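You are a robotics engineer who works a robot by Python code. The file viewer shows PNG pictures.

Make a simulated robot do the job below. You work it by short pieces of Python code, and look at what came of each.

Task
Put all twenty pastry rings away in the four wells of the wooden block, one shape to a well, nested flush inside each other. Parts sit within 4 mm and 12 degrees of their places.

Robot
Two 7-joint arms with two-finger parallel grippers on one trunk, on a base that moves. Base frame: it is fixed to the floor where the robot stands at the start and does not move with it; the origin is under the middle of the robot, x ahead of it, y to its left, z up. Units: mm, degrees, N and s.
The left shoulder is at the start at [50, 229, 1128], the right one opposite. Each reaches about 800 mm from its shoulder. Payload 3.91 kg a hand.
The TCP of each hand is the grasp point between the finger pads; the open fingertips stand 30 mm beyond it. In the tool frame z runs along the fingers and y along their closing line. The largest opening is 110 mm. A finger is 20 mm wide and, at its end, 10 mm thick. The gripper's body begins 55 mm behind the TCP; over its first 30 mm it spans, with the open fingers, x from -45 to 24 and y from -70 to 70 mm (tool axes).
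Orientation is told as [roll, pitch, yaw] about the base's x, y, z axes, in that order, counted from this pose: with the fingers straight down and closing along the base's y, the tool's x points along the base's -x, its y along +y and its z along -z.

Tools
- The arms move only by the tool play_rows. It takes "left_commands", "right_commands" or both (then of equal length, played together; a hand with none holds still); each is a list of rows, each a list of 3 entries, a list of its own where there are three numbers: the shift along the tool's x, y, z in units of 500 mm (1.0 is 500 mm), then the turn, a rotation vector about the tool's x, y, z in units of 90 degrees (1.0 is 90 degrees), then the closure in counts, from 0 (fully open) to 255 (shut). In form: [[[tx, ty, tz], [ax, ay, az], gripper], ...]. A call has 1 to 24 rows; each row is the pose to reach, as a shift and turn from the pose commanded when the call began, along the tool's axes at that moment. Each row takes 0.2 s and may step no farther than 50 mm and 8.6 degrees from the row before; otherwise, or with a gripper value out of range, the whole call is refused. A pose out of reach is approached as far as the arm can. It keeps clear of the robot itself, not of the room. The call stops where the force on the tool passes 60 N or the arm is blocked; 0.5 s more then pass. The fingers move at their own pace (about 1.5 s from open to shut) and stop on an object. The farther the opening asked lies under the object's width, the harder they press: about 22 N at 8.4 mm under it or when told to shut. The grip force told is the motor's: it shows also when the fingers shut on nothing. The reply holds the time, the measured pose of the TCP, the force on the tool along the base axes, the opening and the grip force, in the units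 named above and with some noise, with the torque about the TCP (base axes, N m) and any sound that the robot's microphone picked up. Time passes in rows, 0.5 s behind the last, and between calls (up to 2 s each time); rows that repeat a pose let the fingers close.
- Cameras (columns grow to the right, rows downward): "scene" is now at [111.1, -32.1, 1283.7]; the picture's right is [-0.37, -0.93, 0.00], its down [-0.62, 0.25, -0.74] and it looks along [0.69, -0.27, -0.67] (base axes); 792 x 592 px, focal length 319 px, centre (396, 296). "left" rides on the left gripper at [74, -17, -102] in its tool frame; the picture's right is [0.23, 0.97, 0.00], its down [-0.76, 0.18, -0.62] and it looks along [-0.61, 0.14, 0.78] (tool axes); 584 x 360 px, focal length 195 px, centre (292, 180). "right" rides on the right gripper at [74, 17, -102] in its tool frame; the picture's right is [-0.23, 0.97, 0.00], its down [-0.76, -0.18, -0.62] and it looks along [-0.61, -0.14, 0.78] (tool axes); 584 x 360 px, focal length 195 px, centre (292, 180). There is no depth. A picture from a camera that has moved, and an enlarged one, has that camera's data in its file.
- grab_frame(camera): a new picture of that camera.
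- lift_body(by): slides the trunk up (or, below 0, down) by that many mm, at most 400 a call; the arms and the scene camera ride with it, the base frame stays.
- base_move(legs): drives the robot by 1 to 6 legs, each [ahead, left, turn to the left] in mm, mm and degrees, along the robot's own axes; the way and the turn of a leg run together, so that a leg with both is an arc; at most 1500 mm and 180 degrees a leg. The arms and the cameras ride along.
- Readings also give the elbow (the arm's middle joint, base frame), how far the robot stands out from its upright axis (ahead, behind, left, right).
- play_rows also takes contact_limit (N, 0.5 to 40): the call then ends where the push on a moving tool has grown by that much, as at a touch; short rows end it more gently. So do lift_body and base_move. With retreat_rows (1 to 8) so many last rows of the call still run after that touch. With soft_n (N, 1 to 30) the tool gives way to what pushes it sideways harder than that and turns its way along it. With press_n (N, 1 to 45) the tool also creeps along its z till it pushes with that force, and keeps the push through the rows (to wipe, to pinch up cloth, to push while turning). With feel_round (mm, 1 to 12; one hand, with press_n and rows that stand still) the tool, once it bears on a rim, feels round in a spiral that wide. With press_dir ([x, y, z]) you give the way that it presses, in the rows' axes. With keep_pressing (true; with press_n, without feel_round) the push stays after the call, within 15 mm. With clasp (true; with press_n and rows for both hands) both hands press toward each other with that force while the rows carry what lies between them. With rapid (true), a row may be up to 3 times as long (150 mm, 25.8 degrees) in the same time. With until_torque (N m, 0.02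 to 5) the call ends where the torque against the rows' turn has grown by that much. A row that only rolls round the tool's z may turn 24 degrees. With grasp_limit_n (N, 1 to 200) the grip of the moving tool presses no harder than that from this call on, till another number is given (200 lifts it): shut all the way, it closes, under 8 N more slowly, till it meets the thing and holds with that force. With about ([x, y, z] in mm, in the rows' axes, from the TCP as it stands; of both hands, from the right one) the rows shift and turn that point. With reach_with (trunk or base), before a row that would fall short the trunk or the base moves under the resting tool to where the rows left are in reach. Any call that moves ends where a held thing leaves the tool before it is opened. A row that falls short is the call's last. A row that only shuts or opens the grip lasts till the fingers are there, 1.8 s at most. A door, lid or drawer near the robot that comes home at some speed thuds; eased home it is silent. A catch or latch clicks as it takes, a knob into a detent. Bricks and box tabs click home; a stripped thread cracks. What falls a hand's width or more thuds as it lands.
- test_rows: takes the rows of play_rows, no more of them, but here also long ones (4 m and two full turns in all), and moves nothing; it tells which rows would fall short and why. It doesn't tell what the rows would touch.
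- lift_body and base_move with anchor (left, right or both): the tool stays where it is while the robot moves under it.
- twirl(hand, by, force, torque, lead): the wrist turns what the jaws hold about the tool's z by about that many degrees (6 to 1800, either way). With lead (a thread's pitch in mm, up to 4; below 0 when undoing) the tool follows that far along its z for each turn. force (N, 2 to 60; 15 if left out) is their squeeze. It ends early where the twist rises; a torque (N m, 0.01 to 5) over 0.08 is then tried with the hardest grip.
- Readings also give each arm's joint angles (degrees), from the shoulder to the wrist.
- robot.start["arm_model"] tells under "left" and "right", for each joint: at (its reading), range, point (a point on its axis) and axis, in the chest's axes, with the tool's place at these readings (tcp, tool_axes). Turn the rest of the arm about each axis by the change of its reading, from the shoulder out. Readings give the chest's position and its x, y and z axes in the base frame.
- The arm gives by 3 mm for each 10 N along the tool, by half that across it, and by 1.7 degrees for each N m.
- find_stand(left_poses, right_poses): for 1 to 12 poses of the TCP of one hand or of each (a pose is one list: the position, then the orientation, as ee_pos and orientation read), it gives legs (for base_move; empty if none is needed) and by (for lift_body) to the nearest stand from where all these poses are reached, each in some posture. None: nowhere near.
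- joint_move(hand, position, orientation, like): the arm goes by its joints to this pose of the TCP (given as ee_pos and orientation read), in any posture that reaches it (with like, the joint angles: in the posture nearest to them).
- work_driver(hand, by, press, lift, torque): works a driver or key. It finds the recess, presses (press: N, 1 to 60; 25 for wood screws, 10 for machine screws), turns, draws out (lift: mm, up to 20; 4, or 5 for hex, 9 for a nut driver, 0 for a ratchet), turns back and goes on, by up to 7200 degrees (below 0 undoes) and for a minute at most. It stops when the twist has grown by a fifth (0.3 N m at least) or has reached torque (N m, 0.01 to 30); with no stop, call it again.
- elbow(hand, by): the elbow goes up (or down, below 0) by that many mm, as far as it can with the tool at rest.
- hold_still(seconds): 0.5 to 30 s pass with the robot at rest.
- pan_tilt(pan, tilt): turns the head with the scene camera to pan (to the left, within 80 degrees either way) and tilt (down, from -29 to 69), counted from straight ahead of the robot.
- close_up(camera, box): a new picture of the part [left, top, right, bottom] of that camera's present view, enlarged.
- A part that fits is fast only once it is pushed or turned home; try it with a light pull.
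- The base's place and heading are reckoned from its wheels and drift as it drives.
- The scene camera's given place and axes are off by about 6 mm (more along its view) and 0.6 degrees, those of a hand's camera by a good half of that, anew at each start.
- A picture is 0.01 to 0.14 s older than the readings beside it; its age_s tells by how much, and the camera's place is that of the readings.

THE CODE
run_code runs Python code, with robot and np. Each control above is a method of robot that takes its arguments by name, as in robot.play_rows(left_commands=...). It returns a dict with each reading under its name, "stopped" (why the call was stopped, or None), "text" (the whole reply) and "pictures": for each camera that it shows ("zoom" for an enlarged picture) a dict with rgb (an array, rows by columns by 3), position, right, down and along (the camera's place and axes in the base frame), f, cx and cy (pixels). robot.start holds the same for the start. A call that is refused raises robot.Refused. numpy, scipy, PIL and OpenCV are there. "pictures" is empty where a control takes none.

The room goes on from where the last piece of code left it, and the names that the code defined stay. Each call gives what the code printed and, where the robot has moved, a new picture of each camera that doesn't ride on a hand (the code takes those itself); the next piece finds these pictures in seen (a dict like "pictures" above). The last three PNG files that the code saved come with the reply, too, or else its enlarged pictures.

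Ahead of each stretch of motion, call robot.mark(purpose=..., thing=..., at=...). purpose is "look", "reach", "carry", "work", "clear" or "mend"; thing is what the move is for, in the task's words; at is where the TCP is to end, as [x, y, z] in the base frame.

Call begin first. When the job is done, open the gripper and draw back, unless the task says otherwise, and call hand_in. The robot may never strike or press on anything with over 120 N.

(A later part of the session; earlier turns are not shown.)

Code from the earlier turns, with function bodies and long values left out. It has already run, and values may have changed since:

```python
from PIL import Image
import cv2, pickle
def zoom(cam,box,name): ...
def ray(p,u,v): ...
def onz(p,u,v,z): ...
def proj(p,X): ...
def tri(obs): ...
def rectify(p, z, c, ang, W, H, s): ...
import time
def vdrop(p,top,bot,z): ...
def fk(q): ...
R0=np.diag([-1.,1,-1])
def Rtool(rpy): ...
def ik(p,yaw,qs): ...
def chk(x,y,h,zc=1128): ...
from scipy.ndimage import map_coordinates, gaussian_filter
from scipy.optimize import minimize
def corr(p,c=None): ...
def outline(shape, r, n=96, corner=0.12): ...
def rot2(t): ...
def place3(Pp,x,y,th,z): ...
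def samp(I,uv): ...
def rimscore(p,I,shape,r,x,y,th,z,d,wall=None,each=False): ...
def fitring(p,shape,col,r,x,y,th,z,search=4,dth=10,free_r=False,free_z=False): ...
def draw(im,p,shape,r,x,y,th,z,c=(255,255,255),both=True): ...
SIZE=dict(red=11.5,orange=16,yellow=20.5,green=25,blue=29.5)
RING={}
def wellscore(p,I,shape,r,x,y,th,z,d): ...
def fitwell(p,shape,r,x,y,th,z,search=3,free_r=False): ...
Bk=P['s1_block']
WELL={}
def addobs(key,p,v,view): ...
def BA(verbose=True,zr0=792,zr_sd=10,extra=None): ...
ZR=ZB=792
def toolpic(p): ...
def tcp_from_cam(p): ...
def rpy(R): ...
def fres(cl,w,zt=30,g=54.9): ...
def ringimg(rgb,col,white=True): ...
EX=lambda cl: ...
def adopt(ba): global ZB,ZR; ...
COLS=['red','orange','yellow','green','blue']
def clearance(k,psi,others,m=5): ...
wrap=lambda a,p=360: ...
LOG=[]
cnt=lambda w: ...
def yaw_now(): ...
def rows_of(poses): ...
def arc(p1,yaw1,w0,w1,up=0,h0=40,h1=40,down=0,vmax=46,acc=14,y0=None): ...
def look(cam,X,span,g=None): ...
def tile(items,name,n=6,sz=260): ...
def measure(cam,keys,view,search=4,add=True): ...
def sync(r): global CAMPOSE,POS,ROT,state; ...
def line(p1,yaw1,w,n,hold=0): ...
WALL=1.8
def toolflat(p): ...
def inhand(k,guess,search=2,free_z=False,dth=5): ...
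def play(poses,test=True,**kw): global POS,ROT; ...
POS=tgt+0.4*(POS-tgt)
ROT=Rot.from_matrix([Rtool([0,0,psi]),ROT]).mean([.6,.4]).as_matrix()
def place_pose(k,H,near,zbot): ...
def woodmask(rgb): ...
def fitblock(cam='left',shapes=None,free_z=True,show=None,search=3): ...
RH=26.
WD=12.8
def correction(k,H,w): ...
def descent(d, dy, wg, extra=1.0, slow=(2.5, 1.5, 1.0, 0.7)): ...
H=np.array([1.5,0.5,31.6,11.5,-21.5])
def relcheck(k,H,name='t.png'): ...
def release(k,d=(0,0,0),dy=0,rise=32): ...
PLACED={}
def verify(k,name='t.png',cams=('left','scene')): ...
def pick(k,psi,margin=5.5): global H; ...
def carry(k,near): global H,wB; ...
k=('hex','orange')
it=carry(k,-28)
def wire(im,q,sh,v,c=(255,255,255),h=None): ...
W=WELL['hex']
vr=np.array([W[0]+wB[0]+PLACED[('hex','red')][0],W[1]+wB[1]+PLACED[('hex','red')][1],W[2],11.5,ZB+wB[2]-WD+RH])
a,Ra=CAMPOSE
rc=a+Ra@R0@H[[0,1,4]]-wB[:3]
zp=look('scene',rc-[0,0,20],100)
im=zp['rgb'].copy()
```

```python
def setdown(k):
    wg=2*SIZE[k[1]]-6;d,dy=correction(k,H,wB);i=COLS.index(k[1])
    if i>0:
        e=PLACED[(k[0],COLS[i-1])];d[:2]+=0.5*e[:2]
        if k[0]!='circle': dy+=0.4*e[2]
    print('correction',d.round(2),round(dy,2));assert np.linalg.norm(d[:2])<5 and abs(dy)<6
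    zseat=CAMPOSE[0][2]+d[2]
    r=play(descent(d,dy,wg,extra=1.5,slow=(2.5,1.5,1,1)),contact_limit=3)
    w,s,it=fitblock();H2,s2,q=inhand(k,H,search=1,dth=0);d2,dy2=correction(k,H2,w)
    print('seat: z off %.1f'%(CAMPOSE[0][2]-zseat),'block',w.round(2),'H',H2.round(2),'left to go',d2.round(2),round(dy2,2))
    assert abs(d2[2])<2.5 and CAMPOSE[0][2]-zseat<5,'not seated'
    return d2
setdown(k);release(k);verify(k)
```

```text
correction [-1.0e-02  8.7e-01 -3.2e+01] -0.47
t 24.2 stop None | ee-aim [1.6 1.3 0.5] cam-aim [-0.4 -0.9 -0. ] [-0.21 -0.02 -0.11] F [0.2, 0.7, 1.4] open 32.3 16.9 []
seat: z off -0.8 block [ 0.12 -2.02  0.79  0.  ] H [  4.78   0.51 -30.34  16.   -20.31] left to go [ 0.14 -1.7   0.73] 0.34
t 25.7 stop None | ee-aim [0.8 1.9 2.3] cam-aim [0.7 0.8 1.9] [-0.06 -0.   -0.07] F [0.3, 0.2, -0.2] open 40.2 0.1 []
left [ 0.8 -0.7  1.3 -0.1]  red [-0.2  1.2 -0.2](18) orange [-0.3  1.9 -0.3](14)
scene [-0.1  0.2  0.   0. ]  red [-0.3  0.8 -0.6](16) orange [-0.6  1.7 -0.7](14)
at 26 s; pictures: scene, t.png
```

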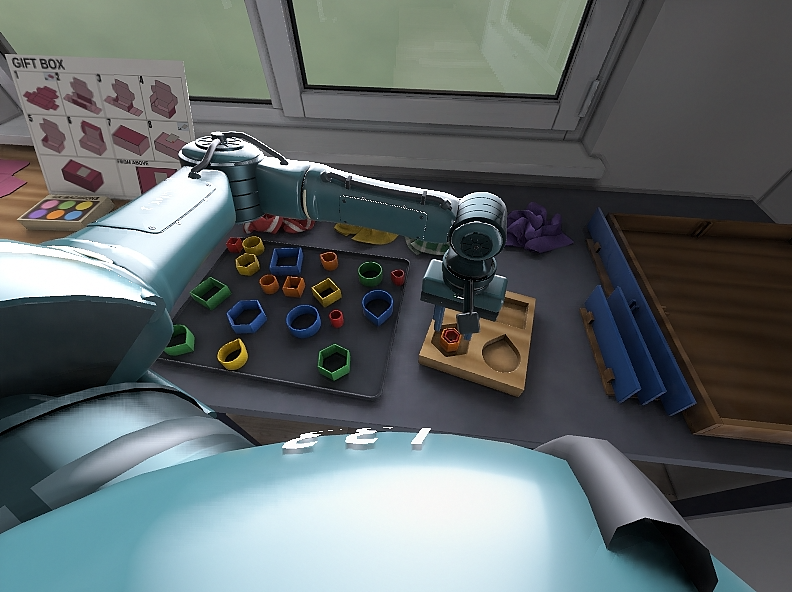

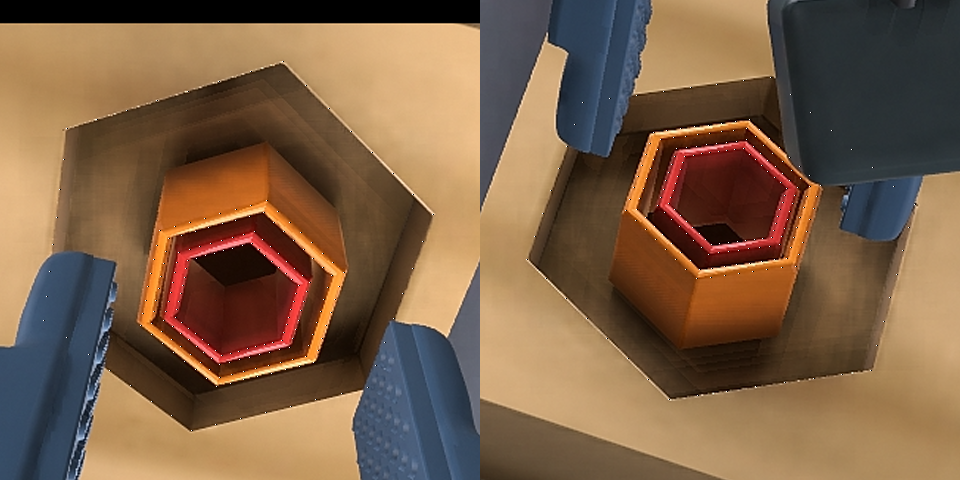

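```python
def play(poses,test=True,**kw):
    global POS,ROT
    rows=rows_of(poses)
    if test:
        t=robot.test_rows(left_commands=rows)['text']
        if 'every row is in reach' not in t: raise RuntimeError(t)
    zoff=np.mean([l[3][0][2]-l[0][2] for l in LOG[-6:] if not l[2]['stopped']])
    r=robot.play_rows(left_commands=rows,**kw);sync(r)
    tg,Rg,_=poses[-1]
    LOG.append((tg,Rg,{k:r[k] for k in r if k!='pictures'},CAMPOSE))
    extra=[l for l in r['text'].split('\n') if any(x in l for x in('sound','heard','thud','click','micro','short'))]
    print('t',r['time_s'],'stop',(r['stopped'] or '')[:40],'| ee-aim',(np.array(r['left_ee_pos'])-tg).round(1),'cam-aim',(CAMPOSE[0]-tg).round(1),wrap(rpy(CAMPOSE[1])-rpy(Rg)).round(2),'F',r['left_wrist_force'],'open',r['left_opening'],r['left_finger_force'],extra)
    if not r['stopped'] and np.linalg.norm(POS-tg)<6: POS=tg.copy();ROT=Rg.copy()
    elif 'contact_limit' in kw and np.linalg.norm((POS-tg)[:2])<4:
        POS=np.r_[tg[:2],max(tg[2],(POS[2]+r['left_ee_pos'][2])/2-zoff)];ROT=Rg.copy()
    return r
OFF=[('hex',-29,np.array([-0.17,0.5]),3.)]
def noteoff(k,w,wt=1.):
    o=(CAMPOSE[0]-w[:3]-POS)[:2];OFF.append((k[0],yaw_now(),o,wt));return o
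def offset_est(k):
    y=yaw_now();n=len(OFF);num=np.zeros(2);den=0
    for i,(sh,yy,o,wt) in enumerate(OFF):
        ww=wt*0.88**(n-1-i)*(1 if sh==k[0] else 0.25)*(0.1+0.9*np.exp(-(wrap(yy-y)/35)**2))*(1.6 if i==n-1 else 1)
        num+=ww*o;den+=ww
    return num/den
def pick(k,psi,margin=5.5):
    global H
    v=RING[k];wo=2*v[3]+2*margin;wg=2*v[3]-6
    tgt=np.array([v[0],v[1],ZR+21])
    ps=[(p,R,wo) for p,R,w in arc(tgt+[0,0,30],psi,wo,wo,up=0,h0=20,h1=35)]
    robot.mark(purpose='reach',thing='%s %s pastry ring'%(k[1],k[0]),at=[float(x) for x in tgt])
    r=play(ps);assert not r['stopped']
    zt=ZR+1.2
    zp=look('left',[v[0],v[1],zt],v[3]*3.2+18);q=corr(zp)
    w,s=fitring(q,k[0],k[1],v[3],v[0],v[1],v[2],zt,search=6,dth=0)
    wz,_=fitring(q,k[0],k[1],v[3],w[0],w[1],w[2],zt,search=0,free_z=True)
    print('seen at',(w-v).round(2),round(s,1),'free z',(wz-v).round(2));assert s>7
    if abs(wz[4]-zt)<4: w=(w+wz)/2
    d=np.r_[w[:2],w[4]+21]-CAMPOSE[0];dy=0 if k[0] in('circle','drop') else wrap(w[2]-v[2]-(rpy(CAMPOSE[1])[2]-psi))
    ps=line(POS+d,psi+dy,wo,4);ps.append(ps[-1]);ps.append((ps[-1][0],ps[-1][1],wg))
    r=play(ps)
    assert not r['stopped'] and abs(r['left_opening']-2*v[3])<2.5,'grasp?'
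    H,s,q2=inhand(k,np.array([0,0,w[2]-psi-dy,v[3],-21.]),search=4,dth=10 if k[0]=='drop' else 5)
    Hz=inhand(k,H,search=0,free_z=True)[0]
    print('in hand',H.round(2),round(s,1),'free z',Hz.round(2))
    if abs(Hz[4]-H[4])<3.5: H=(H+3*Hz)/4
    return [(q,k[0],w)]
def hoverpic(k,name):
    zp=look('left',POS+ROT@R0@[H[0],H[1],H[4]-12],SIZE[k[1]]*2.7+26);im=zp['rgb'].copy();wire(im,toolflat(zp),k[0],H);return im
def carry(k,near):
    global H,wB
    p1,y1=place_pose(k,H,near,ZB-WD+RH+8);wg=2*SIZE[k[1]]-6
    i=COLS.index(k[1])
    if i>0: p1[:2]+=0.5*PLACED[(k[0],COLS[i-1])][:2]
    p1[:2]-=offset_est(k)
    robot.mark(purpose='carry',thing='%s %s pastry ring to the %s well'%(k[1],k[0],k[0]),at=[float(p1[0]),float(p1[1]),float(p1[2]-RH-8)])
    r=play(arc(p1,y1,wg,wg,up=30,h0=40,h1=25))
    assert not r['stopped']
    H2,s,q=inhand(k,H,search=1,dth=0);Hz=inhand(k,H2,search=0,free_z=True)[0]
    wB,sb,it=fitblock();print('in hand',H2.round(2),round(s,1),'free z',Hz.round(2),'block',wB.round(2),round(float(sum(sb.values())),1),'offset',noteoff(k,wB).round(2))
    assert np.linalg.norm(H2[:2]-H[:2])<1.5,'slipped?'
    H=H2
    return [i for i in it if i[1]==k[0]]+[(q,k[0],H2)]
def setdown(k):
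    wg=2*SIZE[k[1]]-6;d,dy=correction(k,H,wB);i=COLS.index(k[1])
    d[:2]+=OFF[-1][2]-offset_est(k)
    if i>0:
        e=PLACED[(k[0],COLS[i-1])];d[:2]+=0.5*e[:2]
        if k[0]!='circle': dy+=0.4*e[2]
    print('correction',d.round(2),round(dy,2));assert np.linalg.norm(d[:2])<5 and abs(dy)<6
    zseat=CAMPOSE[0][2]+d[2]
    r=play(descent(d,dy,wg,extra=1.2,slow=(2.5,1.5,1,1)),contact_limit=3)
    w,s,it=fitblock();H2,s2,q=inhand(k,H,search=1,dth=0);d2,dy2=correction(k,H2,w)
    print('seat: z off %.1f'%(CAMPOSE[0][2]-zseat),'block',w.round(2),'H',H2.round(2),'left to go',d2.round(2),round(dy2,2),'offset',noteoff(k,w,1.5).round(2))
    assert abs(d2[2])<2.5 and CAMPOSE[0][2]-zseat<5,'not seated'
    return d2
k=('hex','yellow')
it=pick(k,RING[k][2]+30);it+=carry(k,-28);tile(it,'t.png',sz=400);Image.fromarray(hoverpic(k,'')).save('l.png')
print(correction(k,H,wB))
```

```text
t 28.9 stop  | ee-aim [-0.8  1.4  1.1] cam-aim [-1.6  1.6  2.3] [-0.08 -0.21  0.35] F [-0.2, -0.1, -0.2] open 52.2 0.1 []
seen at [ 1.89 -1.16 -1.08  0.    1.2 ] 15.7 free z [ 2.34 -1.39 -1.09  0.    0.29]
t 31.0 stop  | ee-aim [-1.9  1.1  1.1] cam-aim [-2.8  0.1  1. ] [-0.05 -0.14  0.28] F [0.2, 0.6, 0.7] open 41.1 13.1 []
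in hand [  0.76   0.37 -30.52  20.5  -21.  ] 12.1 free z [-1.800e-01 -1.000e-02 -2.971e+01  2.050e+01 -1.969e+01]
t 34.4 stop  | ee-aim [-1.6 -0.2  2. ] cam-aim [-1.3 -0.1  1.9] [ 0.17 -0.02  0.07] F [0.0, -0.3, 0.2] open 41.1 13.0 []
in hand [  0.19   0.39 -29.94  20.5  -20.02] 13.8 free z [  0.88   0.52 -30.02  20.5  -21.01] block [-0.14 -0.28  0.36 -0.05] 16.8 offset [-1.2   0.14]
(array([  0.86501711,  -0.86612427, -35.49726496]), np.float64(-0.09600041441143503))
at 34 s; pictures: scene, t.png, l.png
```

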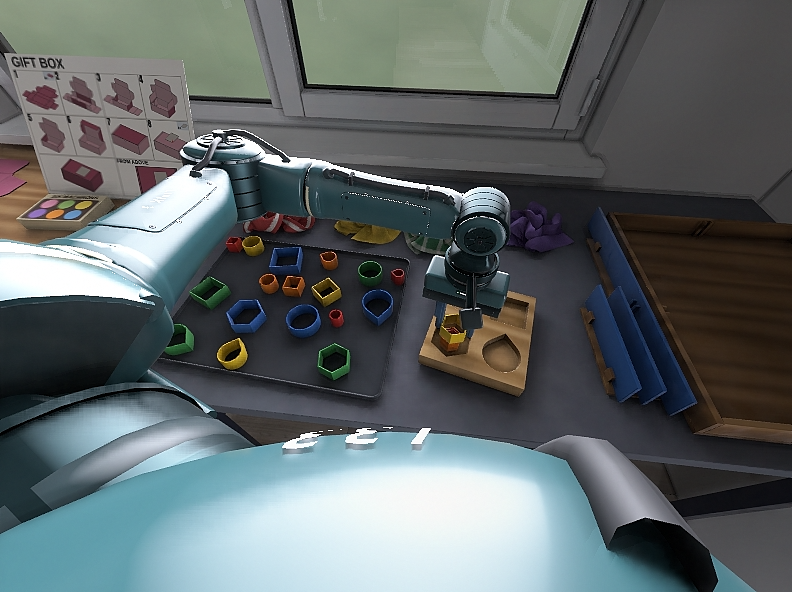

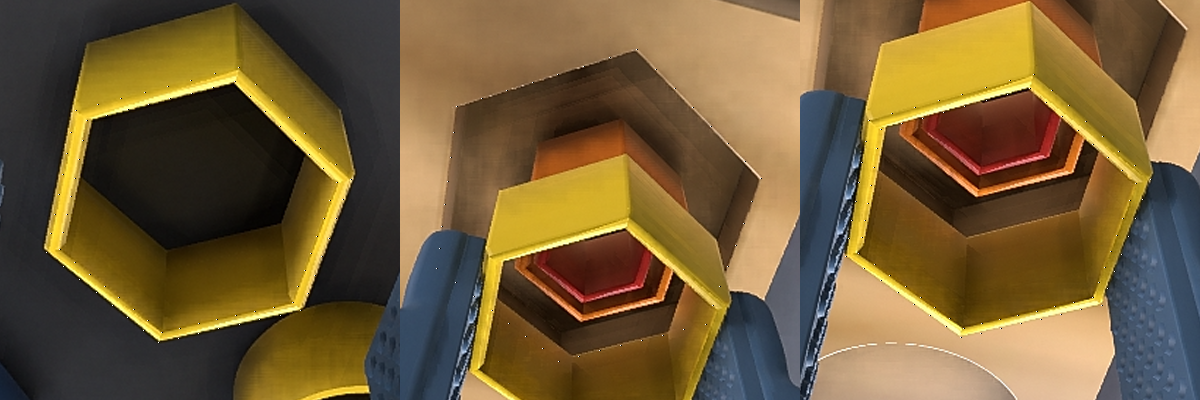

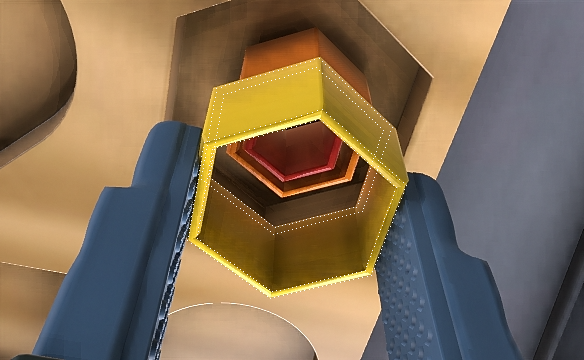

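```python
H=np.array([0.5,0.45,-30.0,20.5,-20.5])
setdown(k);release(k);verify(k,'v.png')
k=('hex','green')
it=pick(k,RING[k][2]+30);it+=carry(k,-28);tile(it,'t.png',sz=400);Image.fromarray(hoverpic(k,'')).save('l.png')
print(correction(k,H,wB))
```

```text
correction [-2.100e-01 -2.000e-02 -3.501e+01] -0.14
t 36.8 stop stopped in row 9 (left hand): the force  | ee-aim [0.5 0.1 4.7] cam-aim [-0.9  0.8  4.1] [0.04 0.02 0.26] F [1.3, -0.7, 1.7] open 41.1 13.7 []
seat: z off 1.0 block [ 0.53  0.3   1.25 -0.07] H [  0.55   0.41 -29.97  20.5  -20.5 ] left to go [ 0.99 -1.02 -0.14] -0.14 offset [-1.4  0.5]
t 38.1 stop  | ee-aim [1.1 0.1 0.9] cam-aim [0.2 0.  1.6] [0.03 0.09 0.27] F [1.0, -0.9, -0.1] open 49.3 0.0 []
left [ 0.2 -0.2  2.   0. ]  red [-0.2  1.  -0.3](18) orange [-0.4  1.8 -0.7](14) yellow [-0.8  1.   0.1](17)
scene [-0.   0.2  0.   0. ]  red [-0.3  0.9 -0.4](16) orange [-0.6  1.9 -0.4](14) yellow [-1.   0.8 -0.3](17)
t 40.3 stop  | ee-aim [ 1.  -0.6  2.4] cam-aim [ 0.1 -1.3  1.6] [ 0.07 -0.29  0.02] F [1.0, 0.4, 0.0] open 61.2 0.0 []
seen at [ 1.39 -0.9  -0.19  0.    1.2 ] 14.4 free z [ 2.04 -0.78 -0.2   0.   -0.21]
t 42.4 stop  | ee-aim [-1.4 -0.1  3.5] cam-aim [-2.2 -0.1  4. ] [ 0.06 -0.13  0.17] F [-0.2, -0.4, -0.4] open 50.1 13.2 []
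in hand [  0.89  -0.15 -29.91  25.   -21.  ] 12.4 free z [  1.58   0.11 -29.69  25.   -22.1 ]
t 44.6 stop  | ee-aim [1.5 1.2 4. ] cam-aim [ 1.  -0.2  2.1] [-0.04 -0.13  0.31] F [-0.1, -0.6, -0.6] open 50.1 12.7 []
in hand [  1.39   0.37 -29.73  25.   -21.82] 12.7 free z [  1.88   0.46 -29.81  25.   -22.55] block [-0.04 -1.51  0.09 -0.09] 18.3 offset [1.06 1.27]
(array([ -1.70080144,  -1.58005121, -36.04494273]), np.float64(-0.41395479932611323))
at 45 s; pictures: scene, v.png, t.png, l.png
```

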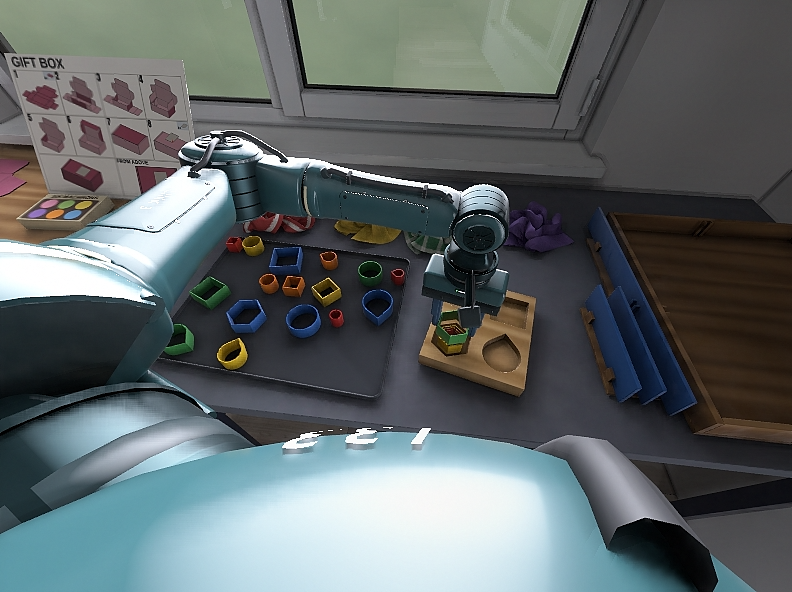

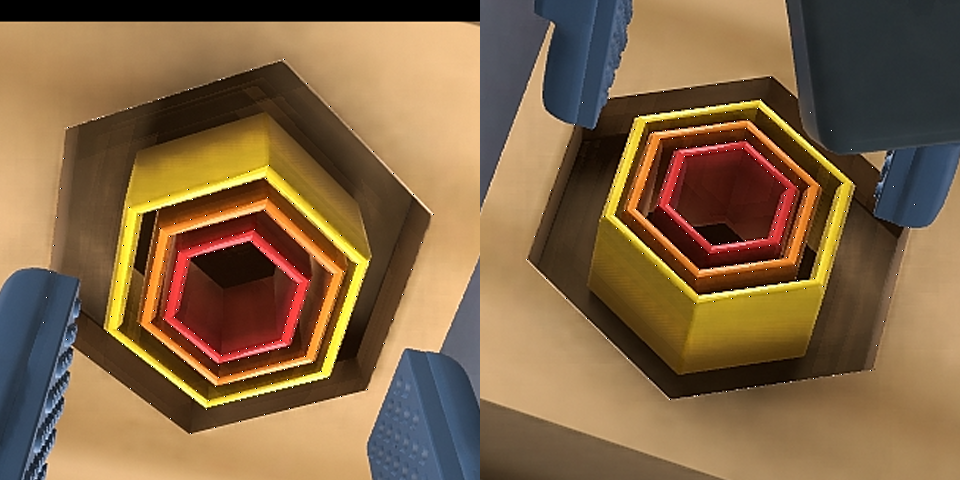

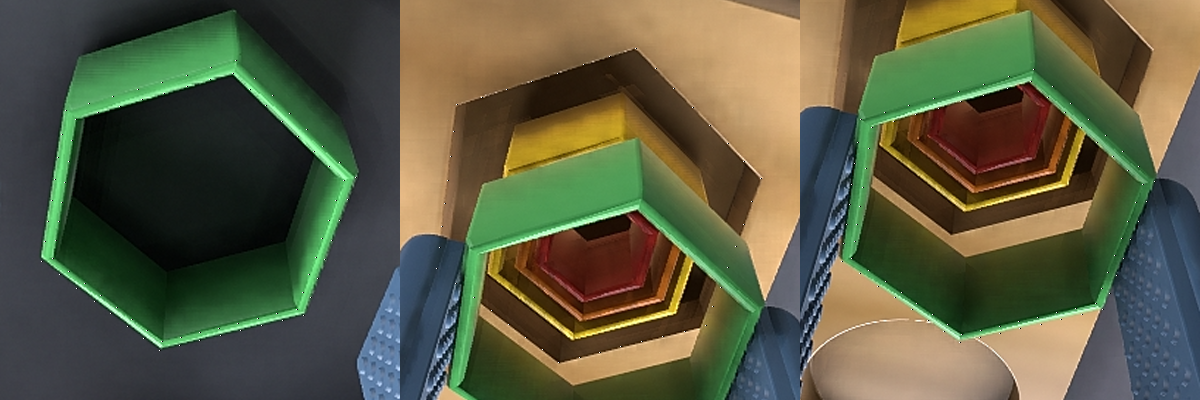

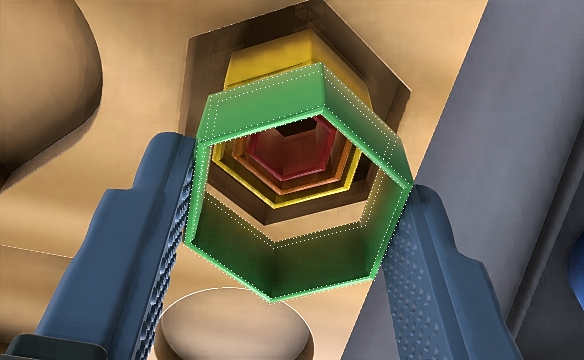

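```python
def offset_est(k,cur=0.6):
    y=yaw_now();n=len(OFF);num=np.zeros(2);den=0
    for i,(sh,yy,o,wt) in enumerate(OFF[:-1]):
        ww=wt*0.7**(n-1-i)*(1 if sh==k[0] else 0.25)*(0.1+0.9*np.exp(-(wrap(yy-y)/35)**2))
        num+=ww*o;den+=ww
    hw=(1-cur)*min(1,den/1.0)
    return hw*num/den+(1-hw)*OFF[-1][2]
def carry(k,near):
    global H,wB
    p1,y1=place_pose(k,H,near,ZB-WD+RH+6.5);wg=2*SIZE[k[1]]-6
    i=COLS.index(k[1])
    if i>0: p1[:2]+=0.5*PLACED[(k[0],COLS[i-1])][:2]
    p1[:2]-=np.mean([o[2] for o in OFF[-4:]],0)
    robot.mark(purpose='carry',thing='%s %s pastry ring to the %s well'%(k[1],k[0],k[0]),at=[float(p1[0]),float(p1[1]),float(p1[2]-RH-6.5)])
    r=play(arc(p1,y1,wg,wg,up=30,h0=40,h1=30))
    assert not r['stopped']
    H2,s,q=inhand(k,H,search=1,dth=0);Hz=inhand(k,H2,search=0,free_z=True)[0]
    wB,sb,it=fitblock();print('in hand',H2.round(2),round(s,1),'free z',Hz.round(2),'block',wB.round(2),round(float(sum(sb.values())),1),'offset',noteoff(k,wB).round(2))
    assert np.linalg.norm(H2[:2]-H[:2])<1.5 and abs(Hz[4]-H2[4])<2.5,'slipped?'
    H=(H2+Hz)/2
    return [i for i in it if i[1]==k[0]]+[(q,k[0],H)]
def setdown(k):
    wg=2*SIZE[k[1]]-6;d,dy=correction(k,H,wB);i=COLS.index(k[1])
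    d[:2]+=OFF[-1][2]-offset_est(k,0.7)
    if i>0:
        e=PLACED[(k[0],COLS[i-1])];d[:2]+=(0.5 if i<4 else 0.4)*e[:2]
        if k[0]!='circle': dy+=0.4*e[2]
    print('correction',d.round(2),round(dy,2));assert np.linalg.norm(d[:2])<5 and abs(dy)<6
    zseat=CAMPOSE[0][2]+d[2]
    r=play(descent(d,dy,wg,extra=1.0,slow=(2.5,1.5,1,1)),contact_limit=3)
    w,s,it=fitblock();H2,s2,q=inhand(k,H,search=1,dth=0);d2,dy2=correction(k,H2,w)
    print('seat: z off %.1f'%(CAMPOSE[0][2]-zseat),'block',w.round(2),'H',H2.round(2),'left to go',d2.round(2),round(dy2,2),'offset',noteoff(k,w,1.5).round(2))
    assert abs(d2[2])<2.5 and CAMPOSE[0][2]-zseat<5,'not seated'
    return d2
def finish(k):
    d2=setdown(k);e=np.linalg.norm(d2[:2])
    release(k,np.r_[0.6*d2[:2],0] if e>2.0 else (0,0,0));verify(k,'v.png')
np.set_printoptions(suppress=True)
H=np.array([1.6,0.4,-29.77,25,-22.15])
finish(k)
k=('hex','blue')
it=pick(k,RING[k][2]+30);it+=carry(k,-28);tile(it,'t.png',sz=400);Image.fromarray(hoverpic(k,'')).save('l.png')
print(correction(k,H,wB))
```

```text
correction [ -1.72  -0.76 -35.72] -0.35
t 47.2 stop stopped in row 10 (left hand): the force | ee-aim [1.1 0.5 5.3] cam-aim [ 0.1 -1.   4.5] [-0.1  -0.11  0.19] F [-0.5, 0.3, 1.8] open 50.1 13.9 []
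seat: z off 1.4 block [ 0.43 -1.76  0.63  0.03] H [  1.57   0.41 -29.83  25.   -22.15] left to go [ 1.26 -0.28 -0.84] 0.28 offset [-0.34  0.81]
t 48.7 stop  | ee-aim [-0.1 -0.6  3.1] cam-aim [-1.2  0.7  4. ] [-0.18 -0.1   0.11] F [-0.3, 0.5, -0.6] open 58.1 0.1 []
left [ 0.   0.1  1.9 -0.1]  red [-0.1  1.2 -0.4](18) orange [-0.4  2.4  0.7](14) yellow [-0.7  1.2 -0.1](19) green [-0.8  0.1 -0.2](16)
scene [-0.   0.1  0.  -0.1]  red [-0.3  1.  -0.2](16) orange [-0.6  2.  -0.4](14) yellow [-1.   0.9 -0.1](18) green [-1.2 -0.1 -0.2](14)
t 51.7 stop  | ee-aim [0.8 1.2 3.7] cam-aim [-0.9  0.   3.1] [0.15 0.13 0.36] F [-0.4, -1.0, 0.3] open 70.1 0.0 []
seen at [ 0.4  -0.36 -0.12  0.    1.2 ] 14.1 free z [ 0.62 -0.42 -0.02  0.    0.59]
t 53.9 stop  | ee-aim [-1.1  1.9  3.8] cam-aim [-1.9  1.4  2. ] [0.23 0.2  0.41] F [-0.5, 0.4, -0.1] open 59.1 12.9 []
in hand [  1.86   0.22 -29.59  29.5  -21.  ] 12.2 free z [  2.25   0.27 -29.5   29.5  -21.63]
t 56.9 stop  | ee-aim [-0.   0.8  2.9] cam-aim [-0.4 -0.5  2.6] [0.07 0.05 0.37] F [-0.6, -0.4, -0.3] open 59.1 12.9 []
in hand [  2.24   0.36 -29.53  29.5  -21.47] 12.8 free z [  2.14   0.37 -29.62  29.5  -21.25] block [ 0.48 -0.46  1.25 -0.02] 15.1 offset [-0.84 -0.08]
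(array([  0.69898824,   0.57062716, -33.94339171]), np.float64(-0.34311103583960545))
at 57 s; pictures: scene, v.png, t.png, l.png
```

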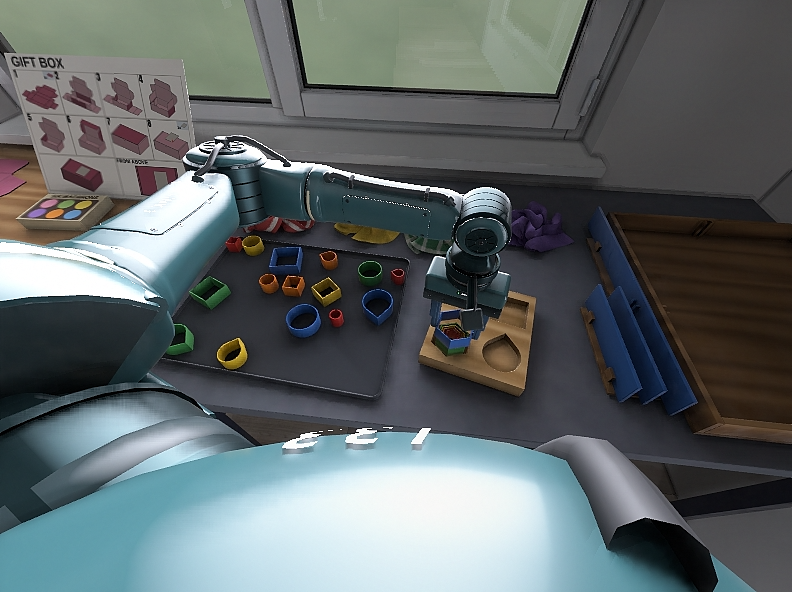

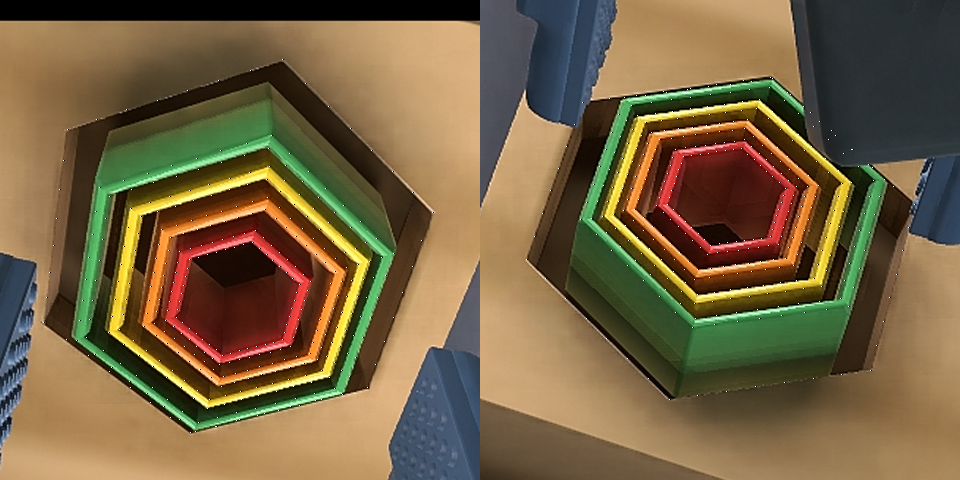

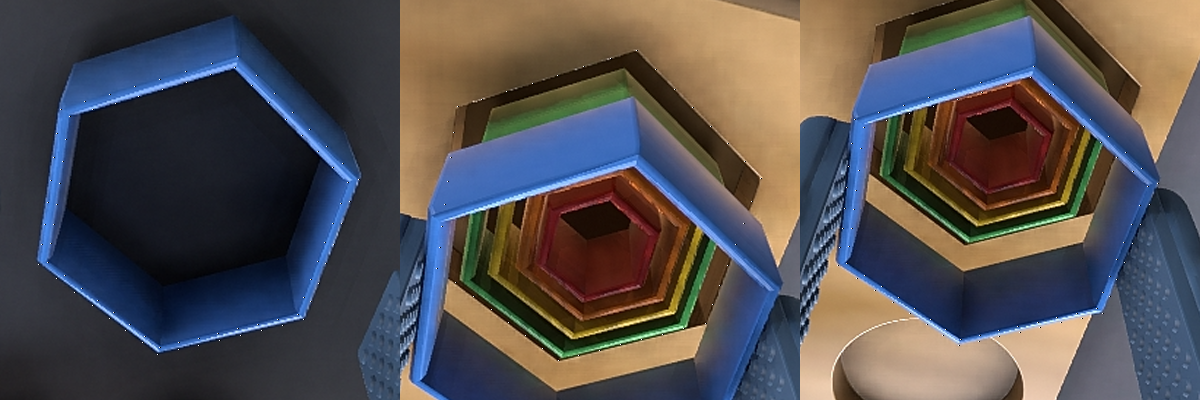

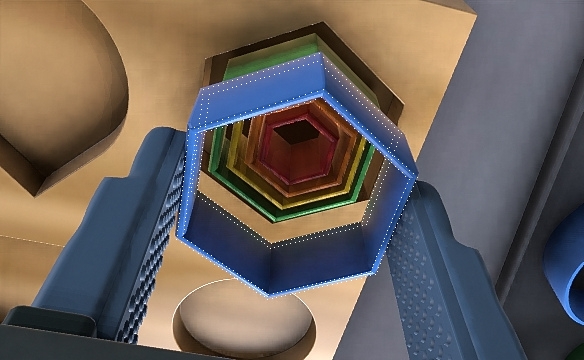

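```python
def play(poses,test=True,**kw):
    global POS,ROT
    rows=rows_of(poses)
    if test:
        t=robot.test_rows(left_commands=rows)['text']
        if 'every row is in reach' not in t: raise RuntimeError(t)
    r=robot.play_rows(left_commands=rows,**kw);sync(r)
    tg,Rg,_=poses[-1]
    LOG.append((tg,Rg,{k:r[k] for k in r if k!='pictures'},CAMPOSE))
    extra=[l for l in r['text'].split('\n') if any(x in l for x in('sound','heard','thud','click','micro','short'))]
    print('t',r['time_s'],'stop',(r['stopped'] or '')[:40],'| ee-aim',(np.array(r['left_ee_pos'])-tg).round(1),'cam-aim',(CAMPOSE[0]-tg).round(1),wrap(rpy(CAMPOSE[1])-rpy(Rg)).round(2),'F',r['left_wrist_force'],'open',r['left_opening'],r['left_finger_force'],extra)
    if not r['stopped'] and np.linalg.norm(POS-tg)<7: POS=tg.copy();ROT=Rg.copy()
    elif 'contact_limit' in kw and np.linalg.norm((POS-tg)[:2])<4:
        POS=np.r_[tg[:2],(POS[2]+r['left_ee_pos'][2])/2-0.8];ROT=Rg.copy()
    return r
finish(k)
# block outline from the scene picture
q=corr(Bk);cs=np.array([onz(q,u+.5,v+.5,ZB)[:2] for u,v in [(266,20),(663,127),(609,543),(131,383)]])
def rectpts(b,n=60):
    s=np.linspace(-.96,.96,n);o=np.ones(n);Pp=np.vstack([np.c_[o*b[3],s*b[4]],np.c_[-o*b[3],s*b[4]],np.c_[s*b[3],o*b[4]],np.c_[s*b[3],-o*b[4]]])
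    N=np.repeat([[1,0],[-1,0],[0,1],[0,-1]],n,0)
    return place3(Pp,b[0],b[1],b[2],ZB),np.c_[N@rot2(b[2]).T,np.zeros(4*n)]
b=np.r_[cs.mean(0),-28.8,100.5,88]
for sg in(2,1):
    I=gaussian_filter(Bk['rgb'].astype(np.float32)[...,0],sg)
    def f(b):
        X,N=rectpts(b);g=samp(I,proj(q,X-.3*sg*N))-samp(I,proj(q,X+.3*sg*N));return -np.sqrt(np.abs(g)+4).mean()
    b=minimize(f,b,method='Nelder-Mead',options=dict(initial_simplex=np.vstack([b,b+np.diag([.4,.4,.2,.4,.4])]),xatol=.01)).x
BLK=b;print(b.round(2),{s:((WELL[s][:2]-b[:2])@rot2(b[2])).round(2) for s in WELL})
left=[k for k in RING if k[0]!='hex']
for sh in ['circle']:
    for c in COLS:
        kk=(sh,c);left.remove(kk)
        print(kk,[(p,round(clearance(kk,p,left,5.5))) for p in range(-110,61,10)])
```

```text
correction [  0.21   0.39 -33.94] -0.41
t 59.9 stop stopped in row 11 (left hand): the force | ee-aim [1.  0.5 3.9] cam-aim [-0.1 -0.4  3.5] [0.01 0.07 0.21] F [0.7, -0.1, 0.0] open 59.1 13.2 []
seat: z off -0.1 block [ 0.58 -1.37 -0.43 -0.13] H [  2.11   0.35 -29.55  29.5  -21.36] left to go [ 0.39 -0.82 -1.59] 0.11 offset [-0.63  0.93]
t 61.2 stop  | ee-aim [1.9 2.9 1.6] cam-aim [2.6 0.5 1.4] [0.04 0.03 0.3 ] F [0.3, -0.3, 0.7] open 67.3 0.1 []
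left [ 2.2 -1.1 -0.1  0. ]  red [-0.4  1.7 -0.5](18) orange [-0.6  2.5 -1.1](14) yellow [-1.1  1.7 -0.1](18) green [-0.5  0.5 -0.5](16) blue [ 0.5  0.9 -0.4](16)
scene [ 0.3  0.1  0.  -0. ]  red [-0.7  0.8 -0. ](16) orange [-1.   1.9 -0.6](15) yellow [-1.4  0.7  0.1](18) green [-0.8 -0.3 -0.4](15) blue [ 0.  -0.1 -0.6](14)
[ 560.51 -550.61  -28.71  100.19   88.1 ] {'circle': array([50.11, 43.86]), 'square': array([ 50.08, -44.37]), 'hex': array([-50.35,  43.97]), 'drop': array([-50.37, -44.42])}
('circle', 'red') [(-110, 20), (-100, 21), (-90, 19), (-80, 18), (-70, 18), (-60, 13), (-50, 9), (-40, 6), (-30, 4), (-20, 4), (-10, 5), (0, 5), (10, 4), (20, 4), (30, 5), (40, 8), (50, 11), (60, 16)]
('circle', 'orange') [(-110, 4), (-100, 5), (-90, 5), (-80, 4), (-70, 4), (-60, 8), (-50, 6), (-40, 5), (-30, 5), (-20, 5), (-10, 5), (0, 5), (10, 5), (20, 6), (30, 8), (40, 8), (50, 5), (60, 4)]
('circle', 'yellow') [(-110, 24), (-100, 25), (-90, 21), (-80, 16), (-70, 11), (-60, 6), (-50, 1), (-40, 0), (-30, 0), (-20, 0), (-10, 0), (0, 0), (10, 0), (20, 0), (30, 4), (40, 10), (50, 15), (60, 19)]
('circle', 'green') [(-110, 17), (-100, 16), (-90, 17), (-80, 17), (-70, 16), (-60, 18), (-50, 14), (-40, 8), (-30, 3), (-20, 5), (-10, 4), (0, 4), (10, 9), (20, 16), (30, 22), (40, 28), (50, 26), (60, 21)]
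('circle', 'blue') [(-110, 9), (-100, 13), (-90, 18), (-80, 24), (-70, 25), (-60, 26), (-50, 31), (-40, 37), (-30, 44), (-20, 40), (-10, 33), (0, 27), (10, 20), (20, 12), (30, 7), (40, 7), (50, 7), (60, 7)]
at 61 s; pictures: scene, v.png
```

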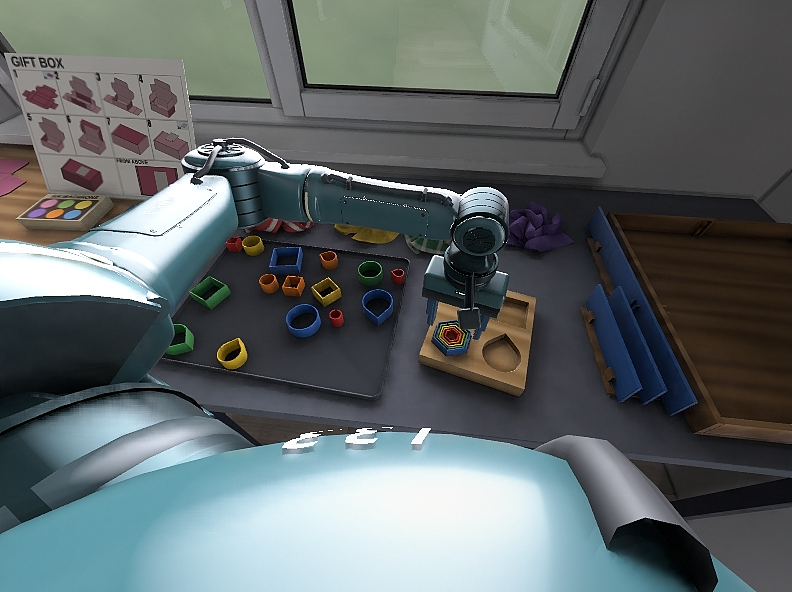

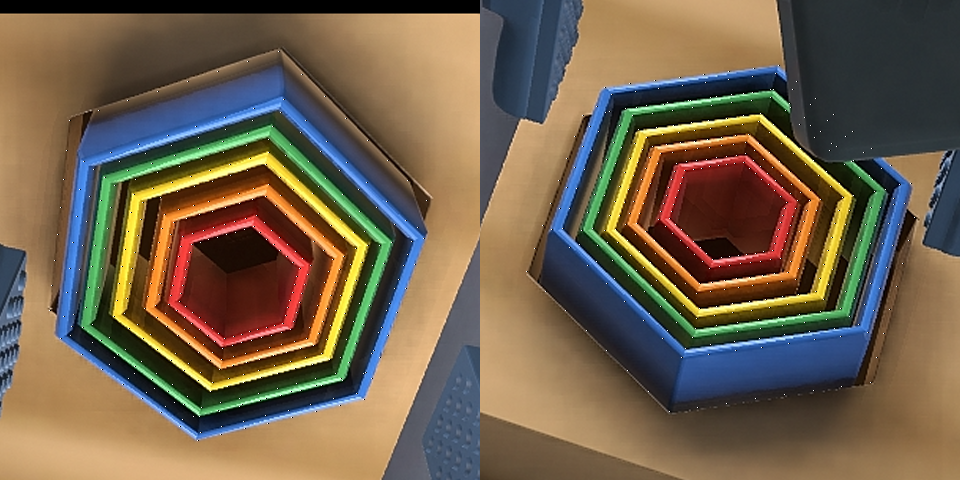

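```python
LAND={}
def fitblock(cam='left',free_z=True,search=3,skip=()):
    g=robot.grab_frame(camera=cam)['pictures'][cam];g['cam']=cam;qg=corr(g);Hh,Ww=g['rgb'].shape[:2];data=[];rings=[];wm=woodmask(g['rgb'])
    def inview(X):
        uv=proj(qg,X);return uv,(uv[:,0]>2)&(uv[:,0]<Ww-2)&(uv[:,1]>2)&(uv[:,1]<Hh-2)&((X-qg['position'])@qg['along']>20)
    def add(name,zp,X,N3,kind):
        q=corr(zp);sc=q['f']/np.linalg.norm(X.mean(0)-q['position']);f=zp['rgb'].astype(np.float32)
        data.append([name,q,sc,X,N3,f.mean(-1) if kind==0 else f[...,0],cv2.erode(woodmask(zp['rgb']),np.ones((3,3)),borderValue=0),kind])
    for sh,v in WELL.items():
        if (sh,'blue') in PLACED or sh in skip:
            for c in('yellow','blue'):
                if (sh,c) in LAND:
                    u=LAND[(sh,c)];uv,ok=inview(place3(outline(sh,u[3])[0],*u[[0,1,2,4]]))
                    if ok.sum()>30 and (samp(ringimg(g['rgb'],c,False),uv[ok])>15).sum()>20:
                        zp=look(cam,u[[0,1,4]],100,g);q=corr(zp);rings.append([sh,u,q,q['f']/np.linalg.norm(u[[0,1,4]]-q['position']),ringimg(zp['rgb'],c)])
            continue
        Pp,N=outline(sh,v[3],144);X=place3(Pp,v[0],v[1],v[2],ZB);uv,ok=inview(X)
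        if ok.sum()<20 or (samp(wm,uv[ok])>.5).sum()<15: continue
        add(sh,look(cam,[v[0],v[1],ZB],118,g),X,np.c_[N@rot2(v[2]).T,np.zeros(len(N))],0)
    XA,NA=rectpts(BLK)
    for i in range(8):
        X,N3=XA[30*i:30*i+30],NA[30*i:30*i+30];uv,ok=inview(X-2*N3)
        if ok.sum()<10 or (samp(wm,uv[ok])>.5).sum()<10: continue
        add('e%d'%i,look(cam,X[ok].mean(0),110,g),X,N3,1)
    c=np.r_[POS[:2],ZB] if cam=='left' else np.r_[BLK[:2],ZB]
    def mv(X,w): return np.c_[(X[:,:2]-c[:2])@rot2(w[3]).T+c[:2]+w[:2],X[:,2]+w[2]]
    def score(w,Is,Js,d,each=False):
        tot=[]
        for (sh,q,sc,X,N3,_,M,kind),I in zip(data,Is):
            dd=max(d,1.2/sc);ua,ub=proj(q,mv(X+dd*N3,w)),proj(q,mv(X-dd*N3,w));a,b=samp(I,ua),samp(I,ub)
            if kind==0:
                gg=(a-b)+2*np.maximum(0,samp(I,proj(q,mv(X,w)))-np.maximum(a,b))
                tot.append((np.sign(gg)*(np.sqrt(np.abs(gg)+4)-2)*samp(M,ua)*samp(M,ub)).mean())
            else:
                gg=b-a;tot.append(0.2*(np.sign(gg)*(np.sqrt(np.abs(gg)+4)-2)*samp(M,proj(q,mv(X-2*N3,w)))).mean())
        for (sh,u,q,sc,_),J in zip(rings,Js):
            m=mv(u[None,[0,1,4]],w)[0];tot.append(0.12*rimscore(q,J,sh,u[3],m[0],m[1],u[2]+w[3],m[2],max(d*.8,1/sc)))
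        return tot if each else sum(tot)
    bl=lambda sg:([gaussian_filter(x[5],max(.5,sg*x[2])) for x in data],[gaussian_filter(x[4],max(.5,sg*x[3])) for x in rings])
    Is,Js=bl(.5)
    w=np.array(max((score(np.array([dx,dy,dz,0]),Is,Js,.9),dx,dy,dz,0) for dx in range(-search,search+1) for dy in range(-search,search+1) for dz in((-1,1,3) if free_z else(0,)))[1:],float)
    idx=[0,1,3]+([2] if free_z else [])
    for sg,d in((0.4,0.7),(0.18,0.45)):
        Is,Js=bl(sg)
        def f(x):
            u=w.copy();u[idx]=x;return -score(u,Is,Js,d)+0.01*(u[2]-1)**2+0.3*u[3]**2
        o=minimize(f,w[idx],method='Nelder-Mead',options=dict(initial_simplex=np.vstack([w[idx],w[idx]+np.diag(np.array([.5,.5,1,.3])[idx]*sg/.4)]),xatol=.01,fatol=1e-4));w[idx]=o.x
    items=[]
    for x in data:
        if x[7]==0:
            v=WELL[x[0]].copy();v[[0,1,4]]=mv(np.array([[v[0],v[1],ZB]]),w)[0];v[2]+=w[3];items.append((x[1],x[0],v))
    return w,dict(zip([x[0] for x in data]+['r%d'%i for i in range(len(rings))],[round(float(s),1) for s in score(w,Is,Js,.45,True)])),items
def verify(k,name='t.png',cams=('left','scene')):
    items=[];res={}
    for cam in cams:
        w,s,it=fitblock(cam,free_z=(cam=='left'),search=3 if cam=='left' else 1,skip=(k[0],) if k[1]=='blue' else ());W=WELL[k[0]].copy();W[:2]+=w[:2];zt=ZB+w[2]-WD+RH
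        zp=look(cam,[W[0],W[1],zt-5],105);q=corr(zp);ms=[(k[0],np.array([W[0],W[1],W[2],W[3],ZB+w[2]]))];txt=''
        for c in COLS[:COLS.index(k[1])+1]:
            v,s2=fitring(q,k[0],c,SIZE[c],W[0],W[1],W[2],zt,search=2,dth=0);ms.append((k[0],v))
            e=np.r_[v[:2]-W[:2],0 if k[0]=='circle' else v[2]-W[2]-w[3]];txt+=' %s %s(%.0f)'%(c,e.round(1),s2)
            res.setdefault(c,[]).append((e,max(s2-7,.01)**2))
        print(cam,w.round(1),txt);items.append((q,ms))
    for c,l in res.items():
        e=np.average([x[0] for x in l],0,[x[1] for x in l]);PLACED[(k[0],c)]=e;W=WELL[k[0]]
        if k[1]=='blue': LAND[(k[0],c)]=np.array([W[0]+e[0],W[1]+e[1],W[2]+e[2],SIZE[c],ZB-WD+RH])
    tile(items,name,sz=480)
t0=time.time();verify(('hex','blue'),'v.png');print(fitblock()[:2],time.time()-t0)
k=('circle','red')
it=pick(k,-65);it+=carry(k,-60);tile(it,'t.png',sz=400)
g=robot.grab_frame(camera='left')['pictures']['left'];Image.fromarray(g['rgb']).resize((1168,720),Image.BICUBIC).save('l.png')
print(correction(k,H,wB))
```

```text
left [ 1.4 -0.5  0.7  0. ]  red [-0.   1.2 -0.2](18) orange [-0.3  2.2 -0.8](14) yellow [-0.6  1.2 -0.1](19) green [-0.1  0.1 -0.5](18) blue [ 0.8  0.3 -0.5](17)
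scene [-0.1 -0.2  0.  -0.1]  red [-0.3  1.1  0. ](16) orange [-0.6  2.1 -0.5](15) yellow [-1.   1.   0.1](18) green [-0.4 -0.1 -0.4](15) blue [ 0.4  0.2 -0.6](14)
(array([ 1.44574038, -0.53105822,  0.73059108,  0.01875803]), {'circle': 5.5, 'square': 2.4, 'drop': 6.7, 'e2': 1.3, 'e3': 1.2, 'e4': 1.8, 'e5': 1.0, 'e6': 1.5, 'e7': 1.1, 'r0': 2.3, 'r1': 2.1}) 18.432465076446533
t 63.5 stop  | ee-aim [1.  0.6 2. ] cam-aim [ 0.1 -0.1  1.9] [ 0.01 -0.1   0.01] F [-0.1, -0.7, -0.2] open 34.2 0.1 []
seen at [ 1.06 -1.5   0.    0.    1.2 ] 17.7 free z [ 1.44 -1.97  0.    0.    0.02]
t 65.2 stop  | ee-aim [ 0.2 -1.5  0.8] cam-aim [-1.1 -0.7  0.5] [ 0.09 -0.05  0.18] F [0.0, 0.4, 0.2] open 23.5 17.4 []
in hand [  0.14   0.52  65.    11.5  -21.  ] 16.7 free z [  0.05   0.49  65.    11.5  -20.85]
t 67.7 stop  | ee-aim [0.5 1.6 3.1] cam-aim [-0.9  1.8  1.2] [ 0.47 -0.18 -0.04] F [0.3, 1.1, -0.2] open 23.4 17.1 []
in hand [  0.08   0.56  65.    11.5  -20.89] 12.7 free z [  0.17   0.58  65.    11.5  -21.02] block [-0.82  0.49  0.21 -0.12] 23.0 offset [-0.12  1.34]
(array([ -0.33405897,  -0.62440718, -33.4193765 ]), 0)
at 68 s; pictures: scene, v.png, t.png, l.png
```

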